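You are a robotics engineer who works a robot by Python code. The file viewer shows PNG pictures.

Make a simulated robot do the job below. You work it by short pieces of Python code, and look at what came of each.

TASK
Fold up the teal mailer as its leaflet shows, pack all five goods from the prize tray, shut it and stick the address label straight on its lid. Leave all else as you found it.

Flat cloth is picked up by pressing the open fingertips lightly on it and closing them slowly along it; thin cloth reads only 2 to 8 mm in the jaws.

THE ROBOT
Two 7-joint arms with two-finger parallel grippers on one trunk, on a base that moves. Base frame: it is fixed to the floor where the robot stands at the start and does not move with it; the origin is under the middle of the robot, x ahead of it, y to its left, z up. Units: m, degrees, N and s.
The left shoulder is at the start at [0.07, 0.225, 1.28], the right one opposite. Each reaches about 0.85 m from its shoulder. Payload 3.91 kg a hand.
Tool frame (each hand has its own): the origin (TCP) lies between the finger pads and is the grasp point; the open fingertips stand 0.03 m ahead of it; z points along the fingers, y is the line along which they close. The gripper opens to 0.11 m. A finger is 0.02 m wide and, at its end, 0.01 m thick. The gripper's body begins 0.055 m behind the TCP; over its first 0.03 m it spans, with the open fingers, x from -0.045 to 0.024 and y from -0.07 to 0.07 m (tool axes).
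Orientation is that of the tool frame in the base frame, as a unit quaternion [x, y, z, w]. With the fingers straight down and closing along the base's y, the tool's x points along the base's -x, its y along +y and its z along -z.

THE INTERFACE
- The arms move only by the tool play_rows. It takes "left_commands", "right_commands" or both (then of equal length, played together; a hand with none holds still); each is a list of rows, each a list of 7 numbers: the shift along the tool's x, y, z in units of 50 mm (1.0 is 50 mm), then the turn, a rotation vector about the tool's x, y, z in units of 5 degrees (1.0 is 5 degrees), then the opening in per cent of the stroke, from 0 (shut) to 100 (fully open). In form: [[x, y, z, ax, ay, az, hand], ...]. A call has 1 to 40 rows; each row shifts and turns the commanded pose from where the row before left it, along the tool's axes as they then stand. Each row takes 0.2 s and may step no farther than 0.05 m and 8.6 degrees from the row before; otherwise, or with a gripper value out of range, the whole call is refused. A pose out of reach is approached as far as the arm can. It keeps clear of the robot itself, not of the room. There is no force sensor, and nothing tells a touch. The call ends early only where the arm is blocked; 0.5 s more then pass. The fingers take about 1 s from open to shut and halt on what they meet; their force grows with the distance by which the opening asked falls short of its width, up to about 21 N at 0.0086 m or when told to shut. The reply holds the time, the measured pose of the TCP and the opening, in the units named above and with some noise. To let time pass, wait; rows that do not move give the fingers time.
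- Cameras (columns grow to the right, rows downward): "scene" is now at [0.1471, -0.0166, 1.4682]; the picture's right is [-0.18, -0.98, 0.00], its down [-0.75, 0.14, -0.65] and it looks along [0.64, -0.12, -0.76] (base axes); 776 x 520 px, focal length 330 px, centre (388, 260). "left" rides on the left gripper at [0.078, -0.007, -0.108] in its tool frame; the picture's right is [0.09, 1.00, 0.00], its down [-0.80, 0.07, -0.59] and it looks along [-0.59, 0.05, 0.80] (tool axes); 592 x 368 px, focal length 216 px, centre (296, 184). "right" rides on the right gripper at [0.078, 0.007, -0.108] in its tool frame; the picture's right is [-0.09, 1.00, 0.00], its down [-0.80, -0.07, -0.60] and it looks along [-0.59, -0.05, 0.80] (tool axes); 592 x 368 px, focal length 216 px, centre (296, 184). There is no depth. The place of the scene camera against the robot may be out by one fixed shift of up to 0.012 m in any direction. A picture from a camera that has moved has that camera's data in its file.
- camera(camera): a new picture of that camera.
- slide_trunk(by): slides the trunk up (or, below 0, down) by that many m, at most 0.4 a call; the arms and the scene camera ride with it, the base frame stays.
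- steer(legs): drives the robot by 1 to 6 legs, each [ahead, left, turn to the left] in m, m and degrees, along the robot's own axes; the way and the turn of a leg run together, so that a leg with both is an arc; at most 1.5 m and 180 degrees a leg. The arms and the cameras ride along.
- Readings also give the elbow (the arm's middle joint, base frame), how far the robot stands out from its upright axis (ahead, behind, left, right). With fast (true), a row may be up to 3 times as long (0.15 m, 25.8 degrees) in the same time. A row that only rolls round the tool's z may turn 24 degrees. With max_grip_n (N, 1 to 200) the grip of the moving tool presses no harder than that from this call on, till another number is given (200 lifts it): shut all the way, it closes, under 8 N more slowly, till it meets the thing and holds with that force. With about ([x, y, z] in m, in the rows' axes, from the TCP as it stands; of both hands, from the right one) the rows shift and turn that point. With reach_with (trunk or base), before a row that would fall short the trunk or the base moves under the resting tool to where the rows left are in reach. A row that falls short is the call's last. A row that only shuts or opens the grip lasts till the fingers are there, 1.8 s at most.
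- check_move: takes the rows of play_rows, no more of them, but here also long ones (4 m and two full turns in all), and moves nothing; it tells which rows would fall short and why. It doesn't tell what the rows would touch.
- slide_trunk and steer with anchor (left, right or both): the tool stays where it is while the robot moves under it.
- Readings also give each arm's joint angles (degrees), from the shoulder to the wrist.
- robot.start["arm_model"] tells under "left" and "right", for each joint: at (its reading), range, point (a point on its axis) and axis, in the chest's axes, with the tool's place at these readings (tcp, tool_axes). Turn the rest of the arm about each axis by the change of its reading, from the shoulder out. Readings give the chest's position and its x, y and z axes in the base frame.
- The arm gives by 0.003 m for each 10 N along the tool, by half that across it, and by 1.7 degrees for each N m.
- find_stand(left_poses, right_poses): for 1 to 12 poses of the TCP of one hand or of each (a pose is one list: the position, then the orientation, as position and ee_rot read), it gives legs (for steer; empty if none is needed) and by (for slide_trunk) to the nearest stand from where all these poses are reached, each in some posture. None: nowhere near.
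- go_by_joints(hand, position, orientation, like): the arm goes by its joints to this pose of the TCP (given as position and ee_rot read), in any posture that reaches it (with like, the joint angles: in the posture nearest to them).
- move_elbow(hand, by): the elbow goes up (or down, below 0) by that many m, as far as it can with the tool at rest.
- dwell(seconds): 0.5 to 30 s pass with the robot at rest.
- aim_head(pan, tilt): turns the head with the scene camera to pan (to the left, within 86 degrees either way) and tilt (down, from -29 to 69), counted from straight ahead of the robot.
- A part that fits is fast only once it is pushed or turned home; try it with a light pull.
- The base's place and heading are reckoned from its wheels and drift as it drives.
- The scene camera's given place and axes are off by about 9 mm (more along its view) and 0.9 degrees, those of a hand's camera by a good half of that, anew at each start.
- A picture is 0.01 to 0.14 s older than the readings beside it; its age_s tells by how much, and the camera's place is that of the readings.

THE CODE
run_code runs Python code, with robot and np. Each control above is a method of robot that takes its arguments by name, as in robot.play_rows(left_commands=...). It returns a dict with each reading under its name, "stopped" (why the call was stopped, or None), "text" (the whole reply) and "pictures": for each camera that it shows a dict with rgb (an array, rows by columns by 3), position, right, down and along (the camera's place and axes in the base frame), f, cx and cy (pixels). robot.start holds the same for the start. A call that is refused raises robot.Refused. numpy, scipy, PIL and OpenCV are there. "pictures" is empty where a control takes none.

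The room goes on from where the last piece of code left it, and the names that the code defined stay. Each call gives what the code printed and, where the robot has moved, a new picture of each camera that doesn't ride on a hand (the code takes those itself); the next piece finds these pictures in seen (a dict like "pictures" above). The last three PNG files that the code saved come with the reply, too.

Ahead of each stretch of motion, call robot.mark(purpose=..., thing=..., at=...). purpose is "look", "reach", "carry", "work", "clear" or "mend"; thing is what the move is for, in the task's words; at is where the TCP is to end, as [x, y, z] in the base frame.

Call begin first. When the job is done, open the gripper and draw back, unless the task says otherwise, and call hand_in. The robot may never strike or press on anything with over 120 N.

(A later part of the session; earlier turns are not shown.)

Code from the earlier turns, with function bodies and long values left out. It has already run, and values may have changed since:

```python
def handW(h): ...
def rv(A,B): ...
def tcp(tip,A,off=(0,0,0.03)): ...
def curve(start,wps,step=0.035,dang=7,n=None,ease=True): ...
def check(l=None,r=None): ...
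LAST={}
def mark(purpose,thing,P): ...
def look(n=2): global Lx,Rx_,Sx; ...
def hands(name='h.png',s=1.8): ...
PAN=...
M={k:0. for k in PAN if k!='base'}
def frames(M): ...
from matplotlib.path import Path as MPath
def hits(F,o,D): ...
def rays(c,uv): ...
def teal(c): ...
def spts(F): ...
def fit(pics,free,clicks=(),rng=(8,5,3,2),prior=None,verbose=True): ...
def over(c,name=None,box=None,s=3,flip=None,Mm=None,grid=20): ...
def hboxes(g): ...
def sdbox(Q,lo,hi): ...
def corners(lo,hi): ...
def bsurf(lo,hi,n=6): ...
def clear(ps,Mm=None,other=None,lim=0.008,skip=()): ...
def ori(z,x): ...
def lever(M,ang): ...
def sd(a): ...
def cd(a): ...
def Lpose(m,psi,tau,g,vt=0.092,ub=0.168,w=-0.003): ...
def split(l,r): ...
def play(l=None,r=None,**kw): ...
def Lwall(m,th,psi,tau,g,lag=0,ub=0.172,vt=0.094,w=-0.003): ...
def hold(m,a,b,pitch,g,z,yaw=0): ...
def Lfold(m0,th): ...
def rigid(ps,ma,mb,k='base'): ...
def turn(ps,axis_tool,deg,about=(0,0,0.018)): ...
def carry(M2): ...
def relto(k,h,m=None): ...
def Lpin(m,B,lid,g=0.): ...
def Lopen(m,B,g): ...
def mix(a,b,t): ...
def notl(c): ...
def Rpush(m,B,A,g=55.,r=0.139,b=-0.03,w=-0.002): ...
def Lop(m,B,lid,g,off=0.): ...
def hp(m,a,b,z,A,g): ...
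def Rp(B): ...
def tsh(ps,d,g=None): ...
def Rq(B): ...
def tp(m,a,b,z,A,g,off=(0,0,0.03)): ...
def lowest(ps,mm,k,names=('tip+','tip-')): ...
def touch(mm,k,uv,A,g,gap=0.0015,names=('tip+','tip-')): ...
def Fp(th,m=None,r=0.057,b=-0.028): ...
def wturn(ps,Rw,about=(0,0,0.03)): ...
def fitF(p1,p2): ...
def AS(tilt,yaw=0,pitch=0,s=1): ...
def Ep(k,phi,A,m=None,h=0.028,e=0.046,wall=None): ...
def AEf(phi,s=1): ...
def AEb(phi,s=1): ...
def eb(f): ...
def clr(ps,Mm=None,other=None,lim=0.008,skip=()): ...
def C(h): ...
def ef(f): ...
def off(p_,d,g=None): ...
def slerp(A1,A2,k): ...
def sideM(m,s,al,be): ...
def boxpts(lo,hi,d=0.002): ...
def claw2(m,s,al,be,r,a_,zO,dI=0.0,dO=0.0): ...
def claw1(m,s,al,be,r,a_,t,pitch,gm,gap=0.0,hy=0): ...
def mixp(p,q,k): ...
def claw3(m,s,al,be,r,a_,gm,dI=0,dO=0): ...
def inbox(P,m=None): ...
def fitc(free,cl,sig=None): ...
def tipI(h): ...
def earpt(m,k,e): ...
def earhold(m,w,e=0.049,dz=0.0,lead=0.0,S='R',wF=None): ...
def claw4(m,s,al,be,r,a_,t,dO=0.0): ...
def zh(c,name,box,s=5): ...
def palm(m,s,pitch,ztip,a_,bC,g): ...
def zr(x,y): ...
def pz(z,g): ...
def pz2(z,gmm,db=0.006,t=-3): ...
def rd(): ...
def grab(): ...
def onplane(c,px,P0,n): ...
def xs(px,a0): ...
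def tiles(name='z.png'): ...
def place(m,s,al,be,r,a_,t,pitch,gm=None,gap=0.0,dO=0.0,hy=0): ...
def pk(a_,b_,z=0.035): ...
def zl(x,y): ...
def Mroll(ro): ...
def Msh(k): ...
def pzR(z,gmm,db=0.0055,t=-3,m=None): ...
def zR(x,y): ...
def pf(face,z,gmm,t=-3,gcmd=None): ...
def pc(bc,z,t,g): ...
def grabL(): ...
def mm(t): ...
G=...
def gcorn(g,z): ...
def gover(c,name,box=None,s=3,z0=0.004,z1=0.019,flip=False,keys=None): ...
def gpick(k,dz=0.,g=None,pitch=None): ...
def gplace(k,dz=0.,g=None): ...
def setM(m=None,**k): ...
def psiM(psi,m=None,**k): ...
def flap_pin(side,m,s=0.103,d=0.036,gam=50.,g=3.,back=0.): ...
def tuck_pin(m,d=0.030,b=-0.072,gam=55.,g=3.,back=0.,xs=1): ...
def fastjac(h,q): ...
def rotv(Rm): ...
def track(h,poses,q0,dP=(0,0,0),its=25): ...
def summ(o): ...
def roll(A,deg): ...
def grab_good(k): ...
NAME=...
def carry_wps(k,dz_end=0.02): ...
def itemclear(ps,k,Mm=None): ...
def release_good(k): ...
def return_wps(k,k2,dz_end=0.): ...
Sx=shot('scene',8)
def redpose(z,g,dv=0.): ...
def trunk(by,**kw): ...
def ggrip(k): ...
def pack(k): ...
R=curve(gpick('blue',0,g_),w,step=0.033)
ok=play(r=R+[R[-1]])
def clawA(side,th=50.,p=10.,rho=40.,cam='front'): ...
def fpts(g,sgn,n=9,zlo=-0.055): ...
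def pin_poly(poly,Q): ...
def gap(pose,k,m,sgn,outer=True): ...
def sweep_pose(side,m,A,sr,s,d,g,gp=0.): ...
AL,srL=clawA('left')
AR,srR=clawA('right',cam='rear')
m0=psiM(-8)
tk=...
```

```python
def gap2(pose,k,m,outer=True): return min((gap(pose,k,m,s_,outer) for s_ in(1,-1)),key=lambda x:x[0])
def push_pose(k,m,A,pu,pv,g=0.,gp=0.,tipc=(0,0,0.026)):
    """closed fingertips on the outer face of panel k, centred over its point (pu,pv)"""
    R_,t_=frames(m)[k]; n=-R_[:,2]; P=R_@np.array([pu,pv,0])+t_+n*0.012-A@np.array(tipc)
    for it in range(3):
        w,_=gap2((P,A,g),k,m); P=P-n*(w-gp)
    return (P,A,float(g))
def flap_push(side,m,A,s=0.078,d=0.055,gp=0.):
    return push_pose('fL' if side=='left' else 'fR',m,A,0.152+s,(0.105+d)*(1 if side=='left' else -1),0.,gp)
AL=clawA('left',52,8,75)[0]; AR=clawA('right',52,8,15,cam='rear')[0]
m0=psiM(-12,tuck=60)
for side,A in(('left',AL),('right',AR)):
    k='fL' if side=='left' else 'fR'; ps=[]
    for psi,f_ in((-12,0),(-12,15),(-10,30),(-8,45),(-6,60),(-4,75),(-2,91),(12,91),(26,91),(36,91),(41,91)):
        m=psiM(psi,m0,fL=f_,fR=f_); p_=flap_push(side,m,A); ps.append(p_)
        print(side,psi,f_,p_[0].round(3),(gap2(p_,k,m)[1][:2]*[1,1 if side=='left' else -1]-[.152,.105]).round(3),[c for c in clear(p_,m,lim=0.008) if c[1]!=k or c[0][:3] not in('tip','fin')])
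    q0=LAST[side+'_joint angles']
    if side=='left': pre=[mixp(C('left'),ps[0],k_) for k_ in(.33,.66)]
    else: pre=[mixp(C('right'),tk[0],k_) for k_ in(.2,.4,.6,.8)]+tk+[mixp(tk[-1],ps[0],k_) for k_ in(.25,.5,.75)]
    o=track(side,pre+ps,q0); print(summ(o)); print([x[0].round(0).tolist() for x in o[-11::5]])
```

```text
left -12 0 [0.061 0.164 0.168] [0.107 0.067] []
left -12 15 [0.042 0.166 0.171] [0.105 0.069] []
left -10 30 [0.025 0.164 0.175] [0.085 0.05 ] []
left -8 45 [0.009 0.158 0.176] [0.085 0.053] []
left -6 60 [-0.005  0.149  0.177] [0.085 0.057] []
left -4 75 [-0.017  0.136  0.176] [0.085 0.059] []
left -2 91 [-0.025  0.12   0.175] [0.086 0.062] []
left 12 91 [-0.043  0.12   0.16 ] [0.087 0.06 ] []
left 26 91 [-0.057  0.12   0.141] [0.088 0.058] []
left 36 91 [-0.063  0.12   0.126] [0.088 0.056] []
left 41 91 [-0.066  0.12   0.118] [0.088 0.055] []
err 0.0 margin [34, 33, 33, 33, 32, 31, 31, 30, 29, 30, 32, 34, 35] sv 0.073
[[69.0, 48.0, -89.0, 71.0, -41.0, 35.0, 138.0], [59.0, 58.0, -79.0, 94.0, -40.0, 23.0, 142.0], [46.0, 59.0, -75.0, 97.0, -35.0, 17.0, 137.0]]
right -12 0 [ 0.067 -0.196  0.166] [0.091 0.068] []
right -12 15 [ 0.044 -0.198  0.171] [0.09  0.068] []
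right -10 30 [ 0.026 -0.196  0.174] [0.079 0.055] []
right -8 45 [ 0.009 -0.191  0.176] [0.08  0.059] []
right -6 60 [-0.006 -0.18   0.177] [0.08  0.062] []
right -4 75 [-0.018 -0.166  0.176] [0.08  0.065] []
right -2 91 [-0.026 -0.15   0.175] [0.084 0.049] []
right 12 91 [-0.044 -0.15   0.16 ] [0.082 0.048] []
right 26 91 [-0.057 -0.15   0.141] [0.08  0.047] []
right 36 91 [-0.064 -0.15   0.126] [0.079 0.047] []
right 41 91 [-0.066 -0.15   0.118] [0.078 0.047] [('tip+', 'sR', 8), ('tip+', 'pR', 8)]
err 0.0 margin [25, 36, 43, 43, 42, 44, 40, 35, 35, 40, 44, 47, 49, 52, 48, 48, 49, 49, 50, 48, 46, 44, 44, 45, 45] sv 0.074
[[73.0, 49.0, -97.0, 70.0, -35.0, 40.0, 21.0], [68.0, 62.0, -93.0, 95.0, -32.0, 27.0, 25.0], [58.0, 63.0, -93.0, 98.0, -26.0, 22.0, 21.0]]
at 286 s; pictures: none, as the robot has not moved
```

```python
AL=clawA('left',52,3,90)[0]; AR=clawA('right',52,3,0,cam='rear')[0]
SF,DF=0.070,0.050
r0=C('right'); l0=C('left')
pre=tuck_pin(M,xs=-1,g=30,back=0.062)
A1=AS(0,0,6,1); A2=slerp(A1,pre[1],0.45); A3=slerp(A1,pre[1],0.85)
wr=[off(r0,(-0.002,0,0.045)),(tcp((-0.058,0.02,0.115),A1),A1,55.),(tcp((-0.075,-0.08,0.205),A2),A2,35.),(tcp((-0.005,-0.150,0.292),A3),A3,30.),pre]
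R=curve(r0,wr,step=0.033,dang=7.5)
lp=flap_push('left',psiM(-12),AL,SF,DF,gp=0.018)
wl=[(np.array([0.0,0.262,0.175]),slerp(l0[1],AL,0.6),5.),(np.array([0.066,0.228,0.172]),AL,0.),lp]
L=curve(l0,wl,n=len(R)); print(len(R),len(L),pre[0].round(3),lp[0].round(3)); clr(R,lim=0.012); print('L'); clr(L,lim=0.012); print(check(L,R))
```

```text
20 20 [ 0.043 -0.163  0.307] [0.081 0.16  0.156]
0 [('fin+', 'pL', 11), ('fin+', 'iL', 11)]
1 [('fin+', 'pL', 11), ('fin+', 'iL', 11)]
L
every row is in reach
at 286 s; pictures: scene
```

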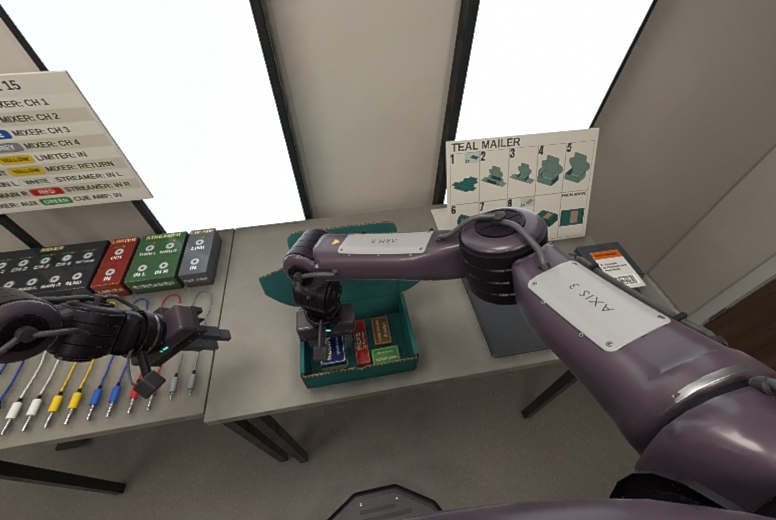

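```python
mark('reach','mailer tuck flap',tuck_pin(M,xs=-1)[0]); play(l=L,r=R)
look(3); Mb=dict(M); fit([Sx,Lx,Rx_],['u','v','yaw','F','B','lid','tuck','fL','fR'])
over(Sx,'o.png',box=(230,190,480,410),s=4); over(Rx_,'r.png',s=2,flip=True); over(Lx,'l.png',s=2,flip=True)
```

```text
left TCP [0.0809 0.1575 0.1549] err mm [-0.2 -2.  -0.8] deg [ 0.   0.1 -0. ] open 0.0 q [73.1, 39.5, -95.7, 58.9, -43.7, 44.1, 120.4]
right TCP [ 0.0435 -0.1635  0.3066] err mm [ 0.4 -0.3 -0.4] deg [ 0.2  0.2 -0.1] open 0.0336 q [90.5, 52.7, -98.6, 81.4, -47.6, 48.1, 47.2]
{'u': -47.9, 'v': -16.0, 'yaw': -0.7, 'F': 86.7, 'B': 88.1, 'lid': -1.5, 'tuck': -0.4, 'fL': 4.1, 'fR': -4.0} n [252, 81, 110] med 0.27
at 291 s; pictures: scene, o.png, r.png, l.png
```

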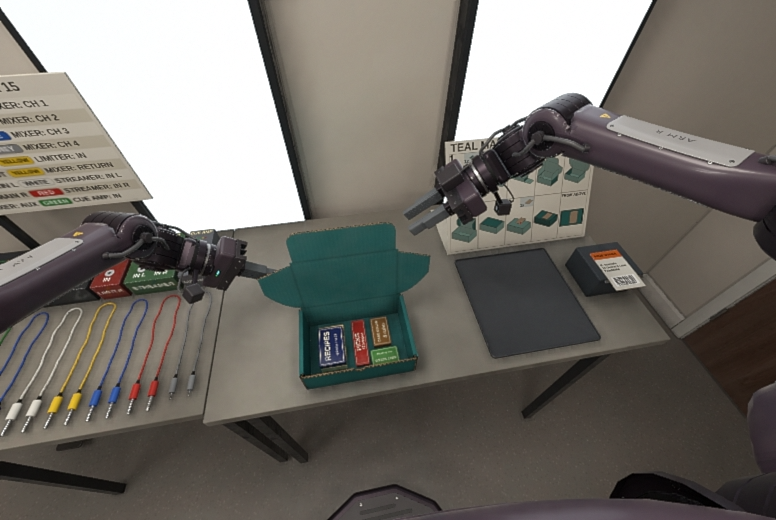

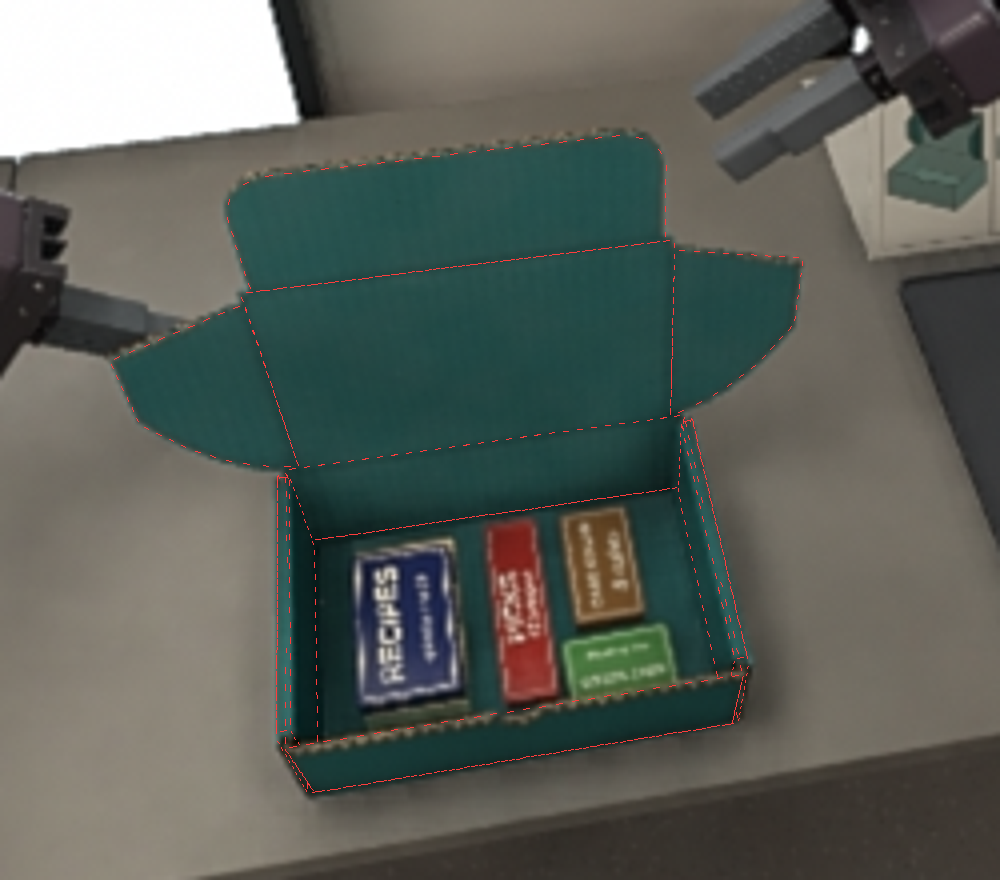

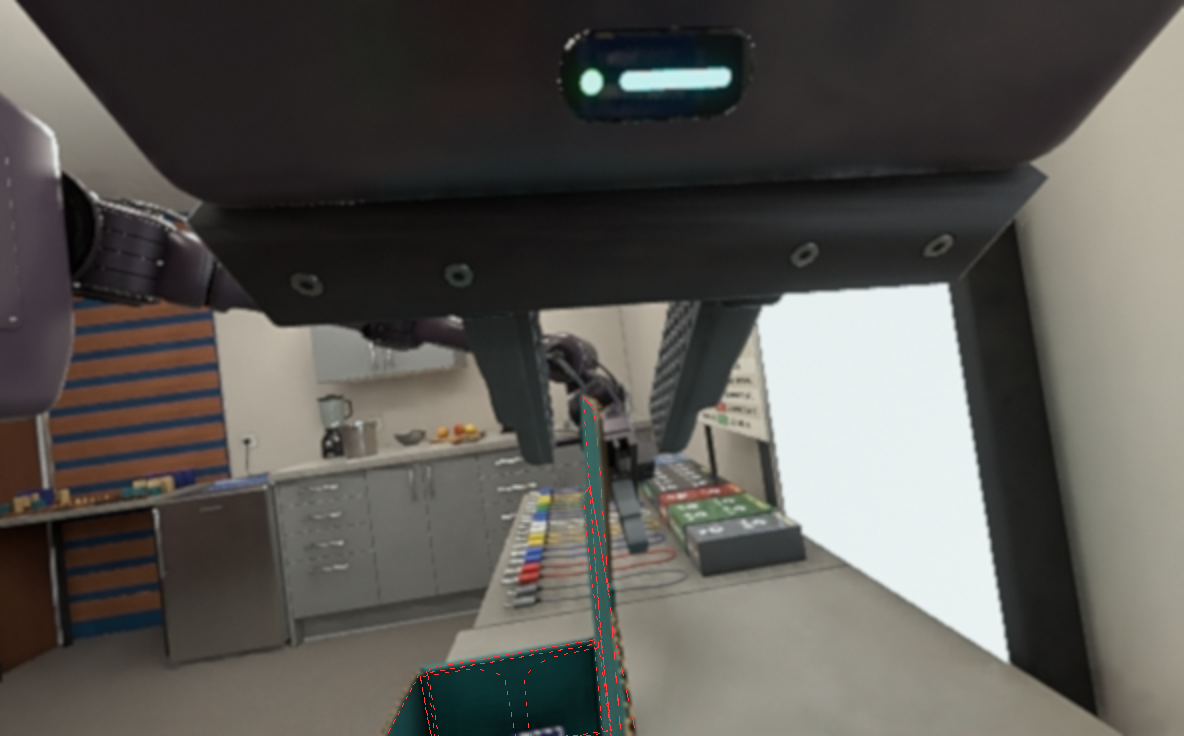

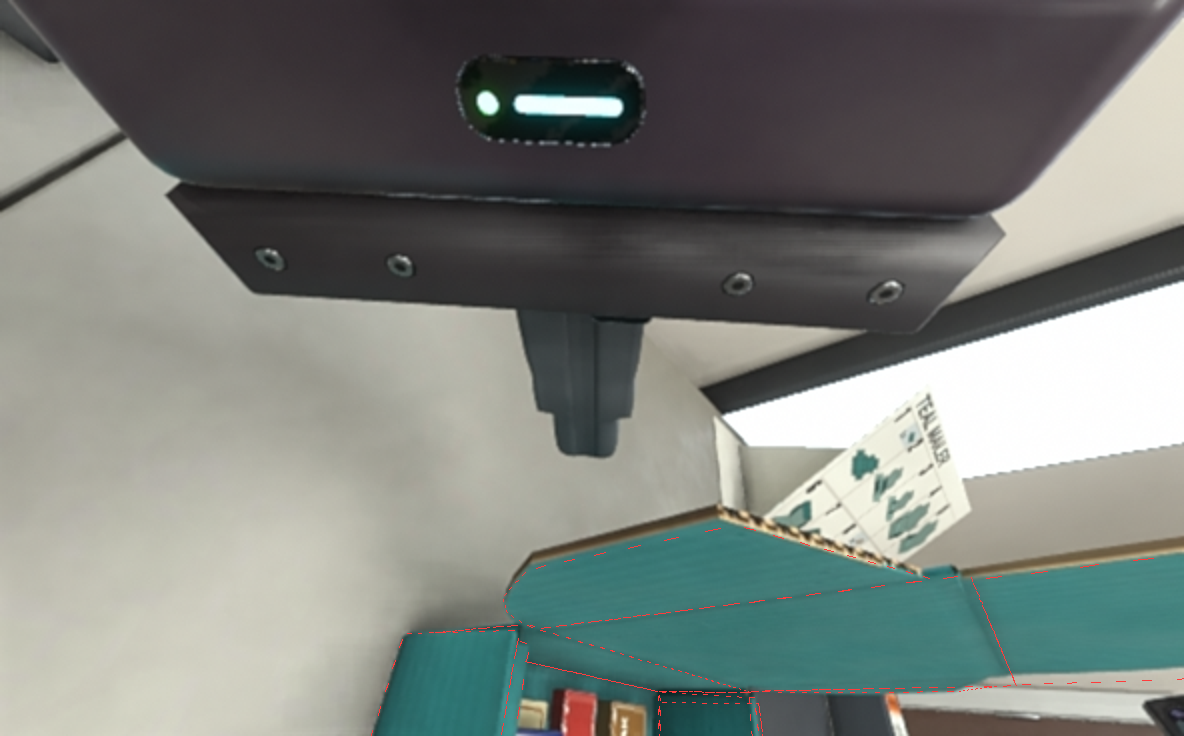

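```python
M.update(fL=0.,fR=0.,tuck=0.,yaw=-0.4,F=85.5)
psi0=M['lid']+M['B']-90; print(psi0)
pin=tuck_pin(M,xs=-1,g=22)
mark('reach','mailer tuck flap',pin[0]); play(r=curve(C('right'),[pin],step=0.02,n=4),quiet=True)
play(r=[tuck_pin(M,xs=-1,g=0)],quiet=True); print(LAST['right_opening'])
def tuckM(t): return psiM(psi0+(-12-psi0)*min(1,t/100),tuck=t)
R=[tuck_pin(tuckM(t),xs=-1,g=0) for t in(3,9,17,25,33,41,49,55)]
mark('work','mailer tuck flap',tuck_pin(tuckM(108),xs=-1)[0]); play(r=R)
Mt=tuckM(55); look(2); over(Sx,'o.png',box=(230,190,480,410),s=4,Mm=Mt); over(Lx,'l.png',s=2,flip=True,Mm=Mt); over(Rx_,'r.png',s=2,flip=True,Mm=Mt)
```

```text
-3.4420927287900582
0.0025
left TCP [0.0806 0.1575 0.1553] err mm [-0.6 -2.  -0.3] deg [ 0.  0. -0.] open 0.0 q [73.2, 39.3, -95.8, 58.6, -43.8, 44.2, 120.4]
right TCP [ 0.0153 -0.113   0.2561] err mm [ 0.1 -0.   0.6] deg [-0.1  0.5  0. ] open 0.0025 q [72.9, 64.7, -98.7, 107.4, -7.3, 13.3, 15.9]
at 295 s; pictures: scene, o.png, l.png, r.png
```

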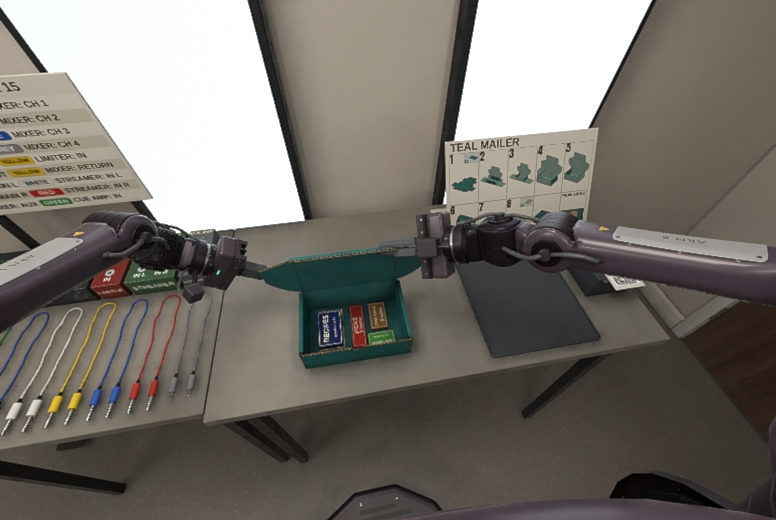

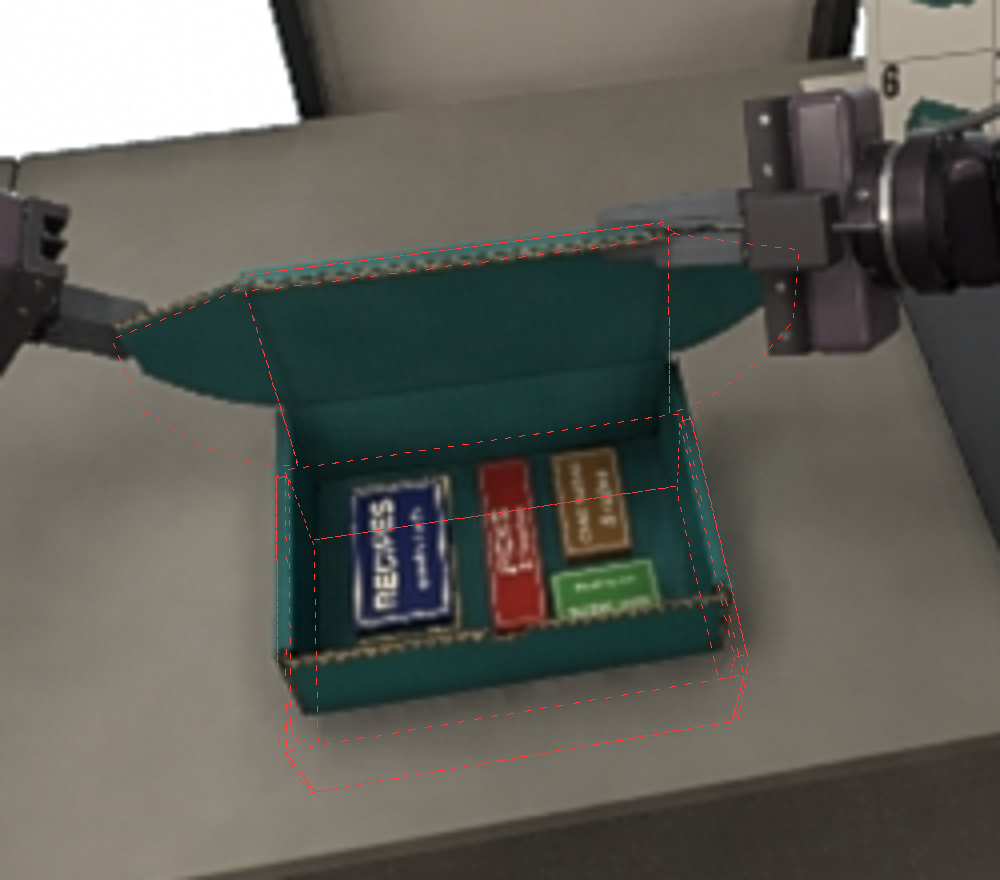

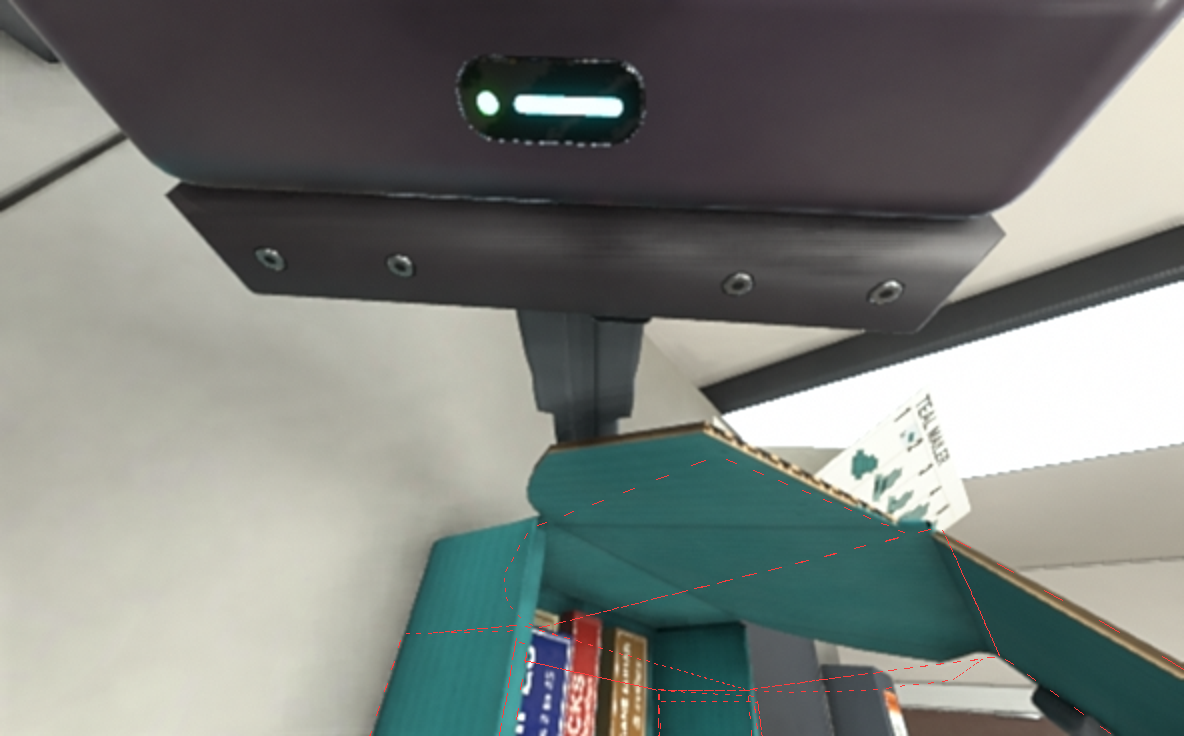

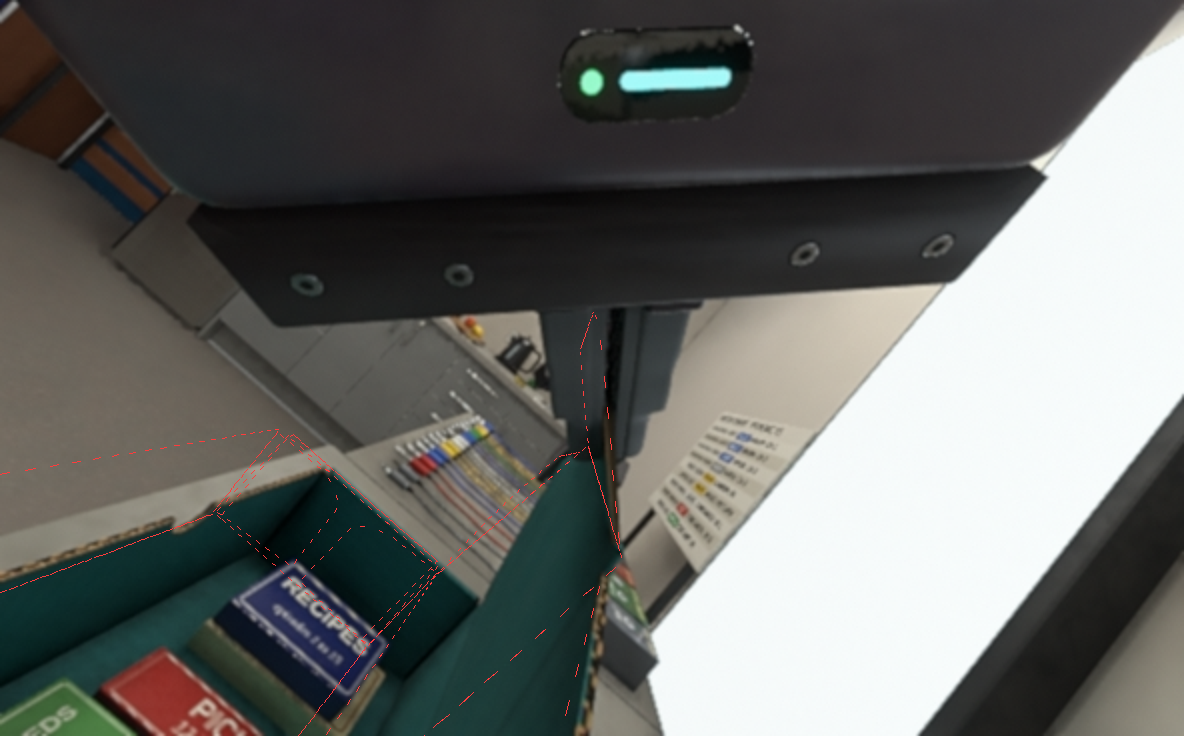

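```python
look(4); Mb=dict(M); M.update(u=-12.,lid=8.,tuck=40.)
fit([Sx,Lx,Rx_],['u','v','yaw','lid','tuck'],rng=(8,5,3))
fit([Sx,Lx,Rx_],['u','v','yaw','B','F','lid','tuck','fL','z','pitch'],rng=(4,3,2))
over(Sx,'o.png',box=(230,190,480,410),s=4); over(Lx,'l.png',s=2,flip=True); over(Rx_,'r.png',s=2,flip=True)
print(gap2(handW('left')+(0,),'fL',M))
```

```text
{'u': -3.9, 'v': -17.2, 'yaw': 0.1, 'lid': 12.0, 'tuck': 37.0} n [231, 103, 87] med 0.72
{'u': -5.1, 'v': -16.6, 'yaw': -0.5, 'B': 87.6, 'F': 86.7, 'lid': 12.1, 'tuck': 40.5, 'fL': 3.5, 'z': 0.8, 'pitch': -0.8} n [204, 104, 80] med 0.29
(np.float64(0.006744262353973228), array([ 0.20515875,  0.15809699, -0.00794426]))
at 295 s; pictures: o.png, l.png, r.png
```

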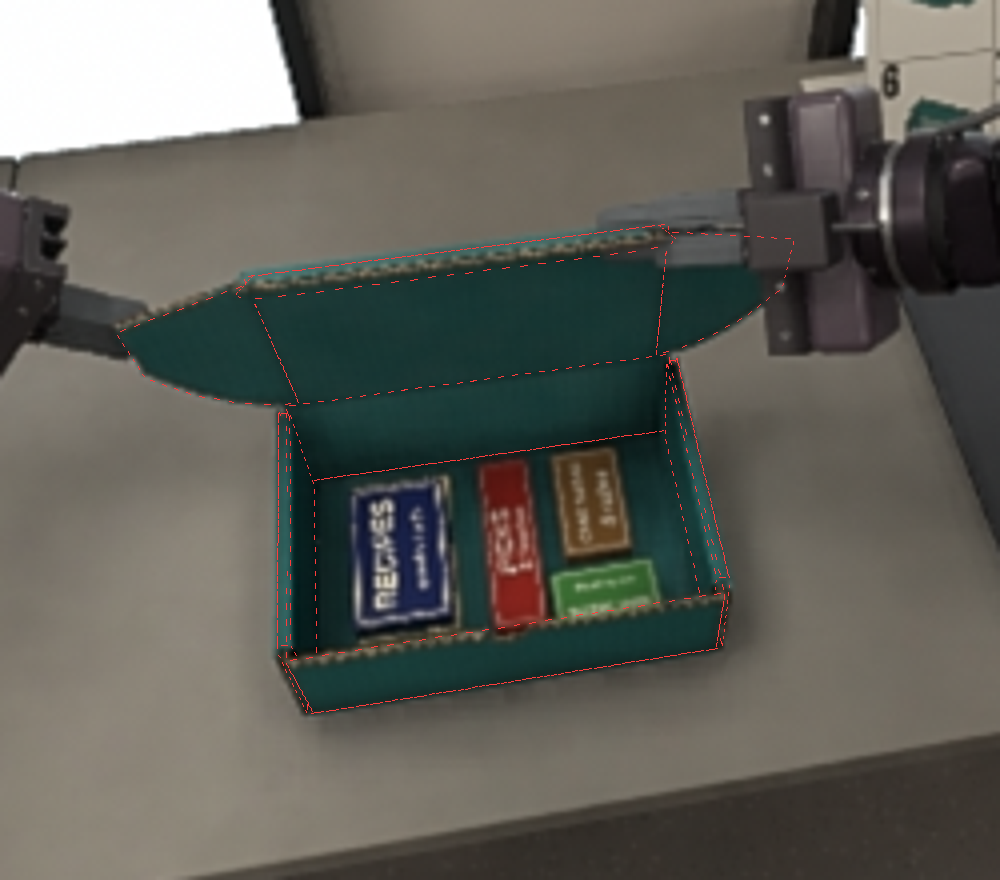

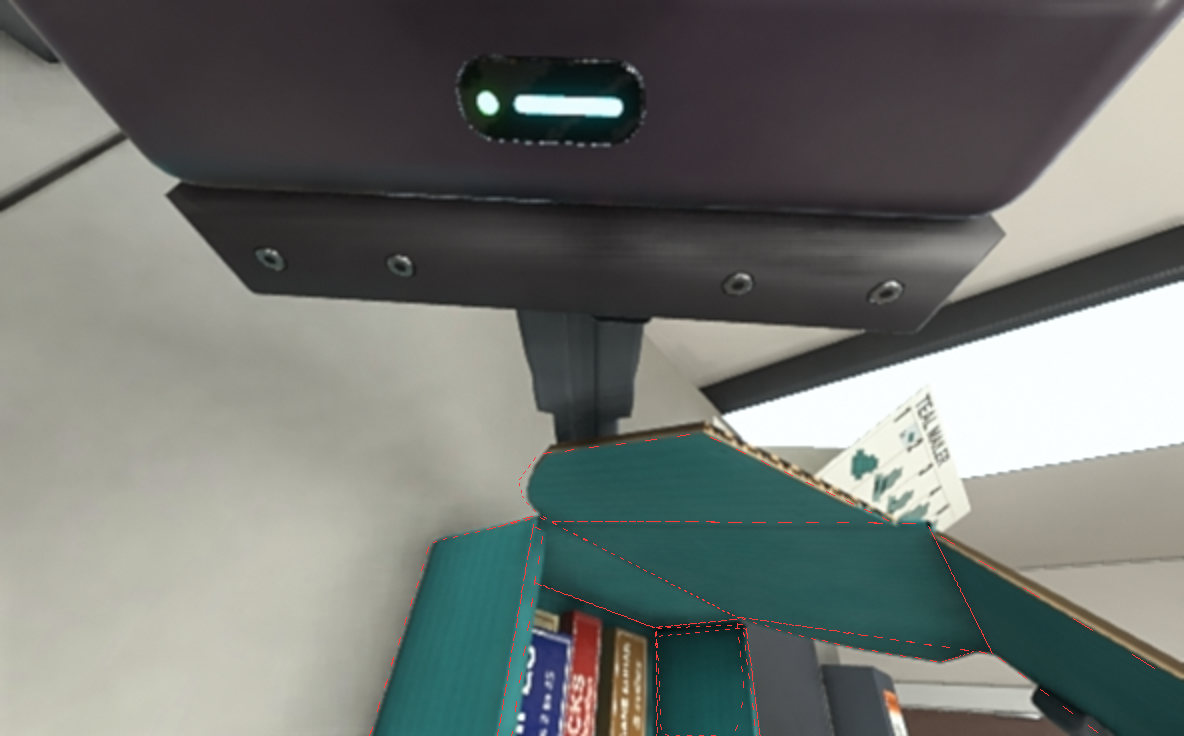

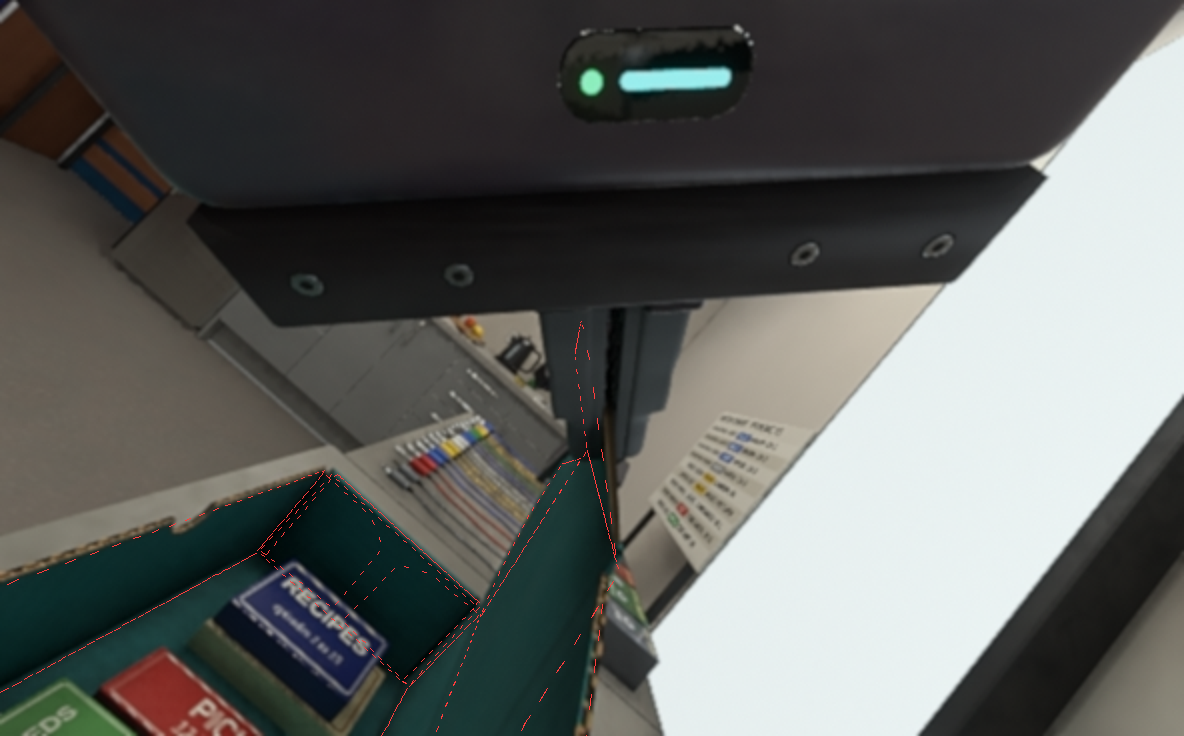

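```python
M.update(fL=0.,fR=0.,pitch=0.,z=2.)
fit([Sx,Lx,Rx_],['u','v','yaw','B','F','lid','tuck'],rng=(4,3,2))
def psiof(m): return m['lid']+m['B']-90
print('psi',psiof(M),'tuck pin model vs actual',(tuck_pin(M,xs=-1)[0]-handW('right')[0]).round(4),np.degrees(rv(tuck_pin(M,xs=-1)[1],handW('right')[1])).round(1))
FP=dict(s=0.064,d=0.032,gam=40.)
lpin=flap_pin('left',M,g=26,**FP); lpre=flap_pin('left',M,g=26,back=0.066,**FP); l0=C('left')
wl=[(l0[0]+np.array([0.004,0.042,0.012]),slerp(l0[1],lpre[1],0.3),8.),(lpre[0]+np.array([0.012,0.012,0.004]),slerp(l0[1],lpre[1],0.8),26.),lpre]
L=curve(l0,wl,step=0.03,dang=8); print(len(L),lpre[0].round(3)); clr(L,lim=0.008); print(check(L+[lpin],None))
m1=psiM(-3,tuck=105)
ps=[lpin]+[flap_pin('left',setM(m1,fL=f_),**FP) for f_ in(0,20,40,60,80,95)]
o=track('left',L[::3]+ps,LAST['left_joint angles']); print(summ(o),o[-7][0].round(0),o[-1][0].round(0))
for f_ in(0,50,95):
    m=setM(m1,fL=f_,fR=f_,tuck=58); a_=flap_pin('left',m,**FP); b_=flap_pin('right',m,**FP); print(f_,[c for c in clear(a_,m,other=b_,lim=0.01) if c[1]!='fL' or c[0][:3] not in('tip','fin')])
print([c for c in clear(flap_pin('left',m1,**FP),m1,lim=0.01) if c[1]!='fL' or c[0][:3] not in('tip','fin')])
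```

```text
{'u': -4.8, 'v': -17.3, 'yaw': -0.1, 'B': 88.4, 'F': 87.4, 'lid': 11.4, 'tuck': 37.0} n [201, 97, 89] med 0.53
psi 9.716026860513367 tuck pin model vs actual [-0.002  -0.0009 -0.0014] [-0.1  0.3  0.4]
15 [0.052 0.193 0.203]
every row is in reach
err 0.0 margin [41, 41, 37, 34, 33, 36, 35, 49, 47, 37, 35, 38] sv 0.041 [  80.   45. -110.   73.  -25.   39.   39.] [ 52.  37. -78. 105. -33. -69. 114.]
0 []
50 []
95 []
[]
at 295 s; pictures: scene
```

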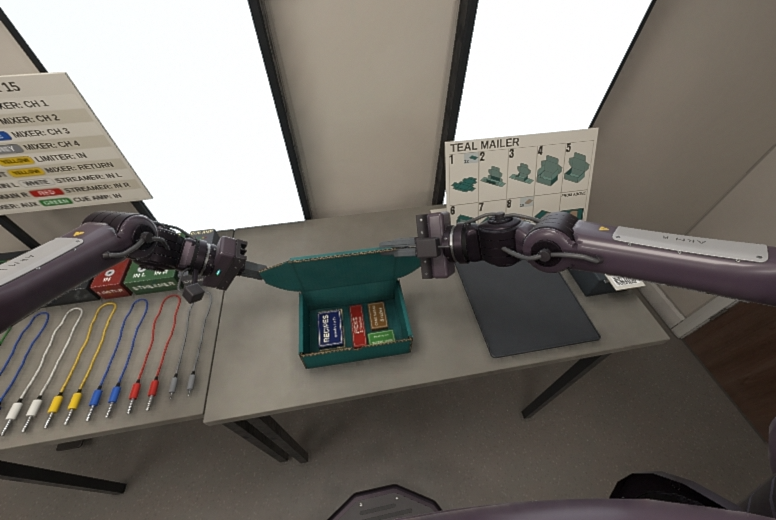

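```python
mark('reach','mailer left side flap',lpin[0]); play(l=L)
look(3); over(Lx,'l.png',s=2,flip=True); over(Sx,'o.png',box=(200,190,480,410),s=4)
```

```text
left TCP [0.048  0.1923 0.2025] err mm [-3.6 -0.9 -0.4] deg [-0.   0.1 -0.3] open 0.029 q [92.6, 51.8, -121.3, 79.5, -22.0, 43.9, 41.9]
right TCP [ 0.0153 -0.113   0.256 ] err mm [ 0.1 -0.   0.5] deg [-0.1  0.5  0. ] open 0.0025 q [72.9, 64.7, -98.7, 107.4, -7.4, 13.4, 16.0]
at 299 s; pictures: scene, l.png, o.png
```

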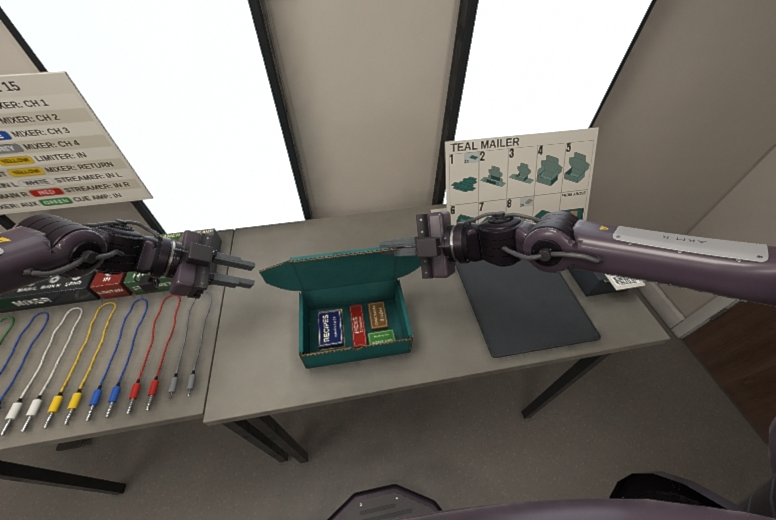

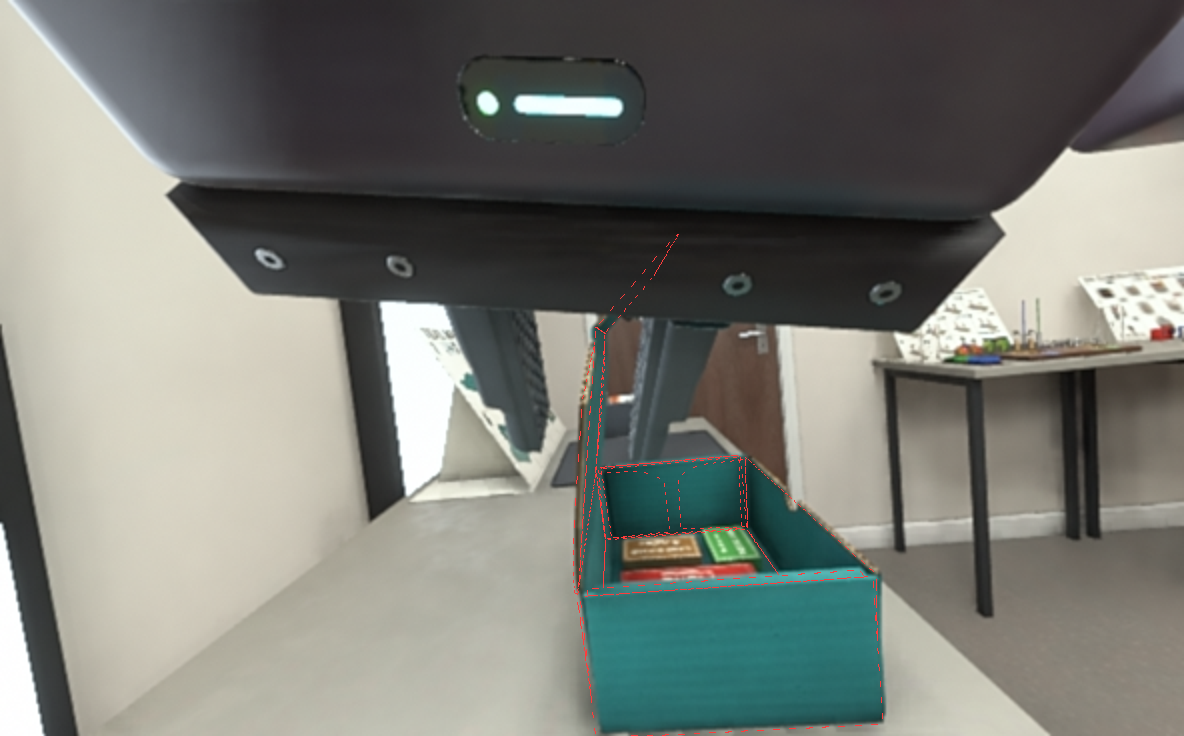

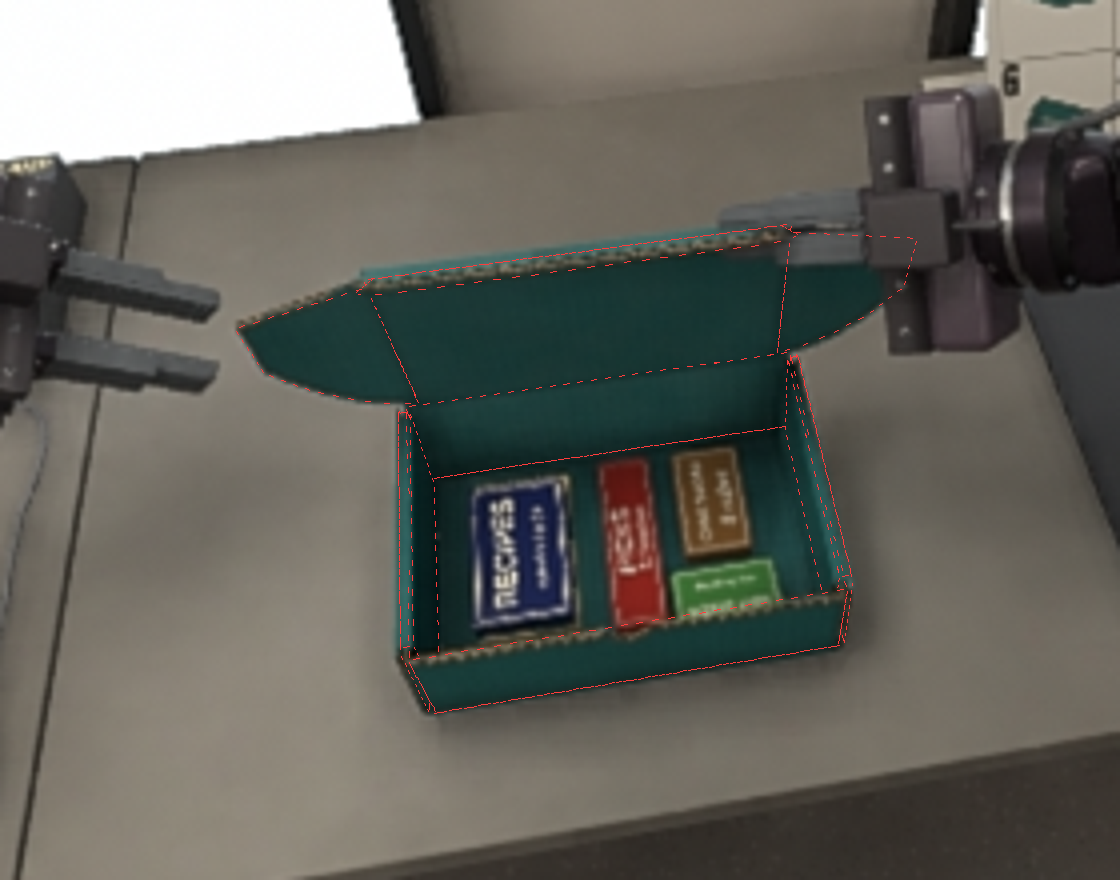

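```python
lpin=off(flap_pin('left',M,g=20,**FP),(0.002,0,0))
play(l=curve(C('left'),[lpin],step=0.02,n=4),quiet=True); play(l=[off(lpin,(0,0,0),0)],quiet=True); print(LAST['left_opening'])
Ma=dict(M); l0=C('left'); r0=C('right'); pa=psiof(Ma)
def st2(t): return psiM(pa+(-5-pa)*min(1,t/0.7),Ma,u=Ma['u']+(-25-Ma['u'])*min(1,t/0.7),tuck=Ma['tuck']+(106-Ma['tuck'])*t)
ts=[0.04,0.13,0.25,0.38,0.51,0.63,0.74,0.85,0.94,1.0]
L=[rigid(l0,Ma,st2(t),'fL') for t in ts]; R=[rigid(r0,Ma,st2(t),'tuck') for t in ts]; t=check(L,R); print(t)
if t.startswith('every'):
    mark('work','mailer tuck flap',R[-1][0]); play(l=L,r=R); M.update(st2(1))
look(3); over(Lx,'l.png',s=2,flip=True); over(Sx,'o.png',box=(200,190,480,410),s=4)
```

```text
0.0026
every row is in reach
left TCP [0.0599 0.1402 0.1626] err mm [-1.8 -2.3  1.1] deg [-0.3 -0.7 -0.1] open 0.0027 q [86.6, 37.8, -120.7, 66.0, -23.4, 51.5, 52.8]
right TCP [ 0.0187 -0.1123  0.2165] err mm [-0.2  0.8 -0.4] deg [-0.1  0.3  0.3] open 0.0025 q [52.6, 53.8, -103.5, 91.3, 41.8, 24.3, -30.2]
at 303 s; pictures: scene, l.png, o.png
```

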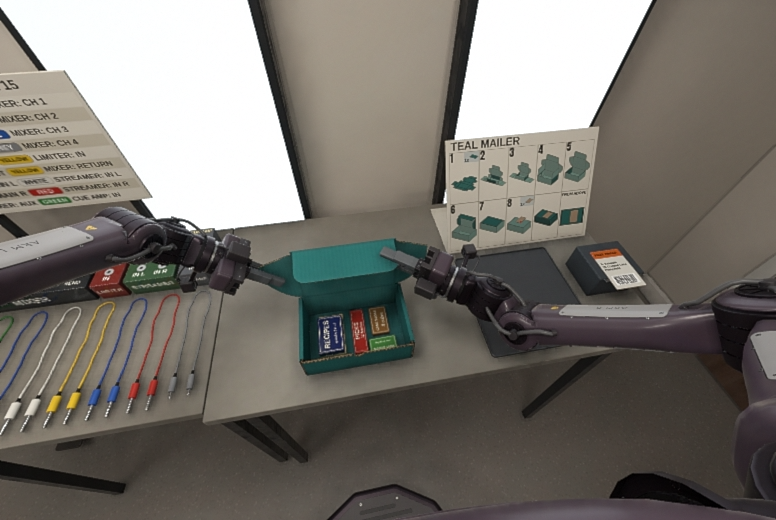

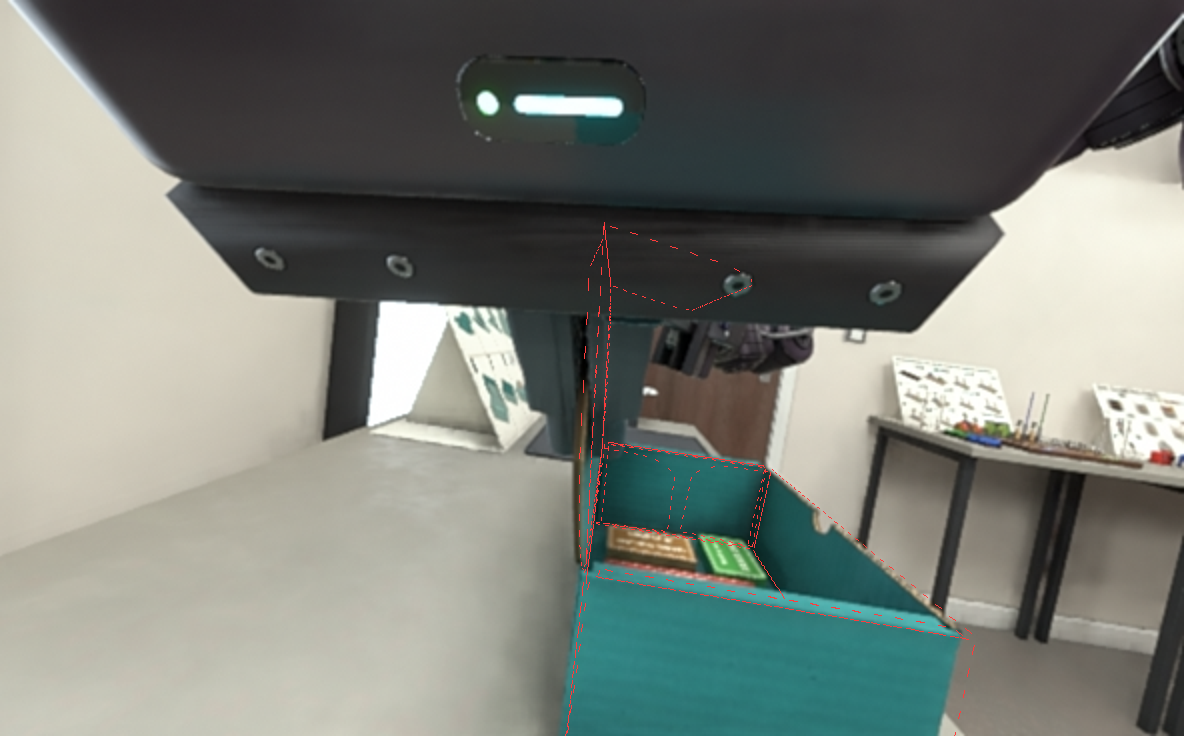

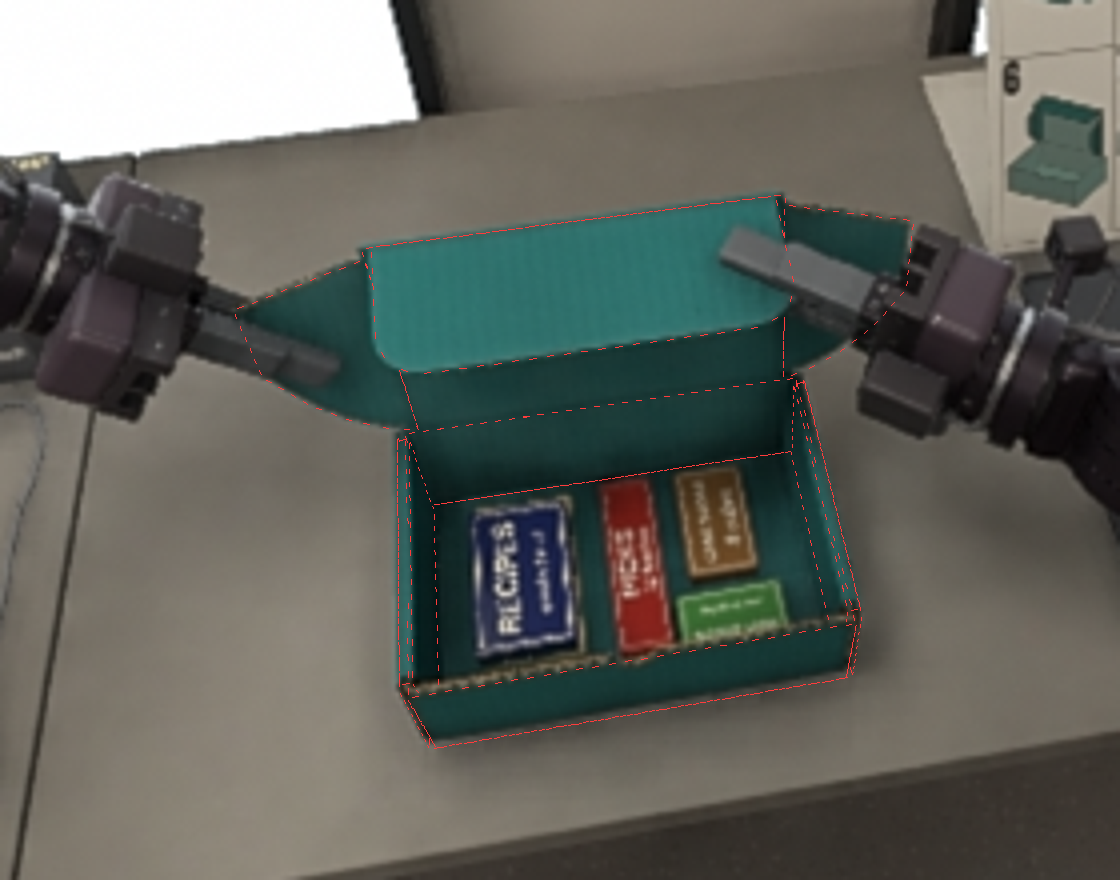

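```python
M.update(u=-23.5,lid=M['lid']+0.5); Ma=dict(M); r0=C('right')
R1_=[rigid(r0,Ma,setM(Ma,tuck=t),'tuck') for t in(103,96,88,80,72,66,63)]
m2=setM(Ma,tuck=60); rel=off(R1_[-1],(0,0,0),24)
rpre=flap_pin('right',m2,g=26,back=0.066,**FP); rpin=flap_pin('right',m2,g=20,**FP)
w1=tsh(rel,(0,0,-0.05),26); w2=(rpre[0]+np.array([-0.022,-0.008,0.022]),slerp(rel[1],rpre[1],0.55),26.)
R2_=curve(rel,[w1,w2,rpre],step=0.03,dang=8); print(len(R2_),rpre[0].round(3)); clr(R2_,m2,lim=0.006); t=check(None,R1_+R2_+[rpin]); print(t)
if t.startswith('every'):
    mark('clear','mailer tuck flap',rel[0]); play(r=R1_,quiet=True); play(r=[rel],quiet=True)
    mark('reach','mailer right side flap',rpin[0]); play(r=R2_); M.update(m2)
look(3); fit([Sx,Lx,Rx_],['u','v','yaw','B','F','lid','tuck'],rng=(6,4,3,2)); over(Rx_,'r.png',s=2,flip=True); over(Sx,'o.png',box=(200,190,480,410),s=4)
```

```text
12 [ 0.063 -0.228  0.204]
every row is in reach
left TCP [0.0601 0.1419 0.1618] err mm [-1.6 -0.7  0.4] deg [-0.2 -0.3 -0.2] open 0.0027 q [86.3, 37.5, -120.9, 65.6, -23.4, 51.8, 52.8]
right TCP [ 0.0639 -0.2272  0.203 ] err mm [ 0.7  0.7 -1.3] deg [ 0.1 -0.   0.2] open 0.0284 q [84.9, 44.3, -107.3, 60.6, -50.2, 54.4, 31.4]
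{'u': -22.0, 'v': -17.5, 'yaw': -0.1, 'B': 90.9, 'F': 90.7, 'lid': -5.3, 'tuck': 56.0} n [191, 139, 215] med 0.41
at 309 s; pictures: scene, r.png, o.png
```

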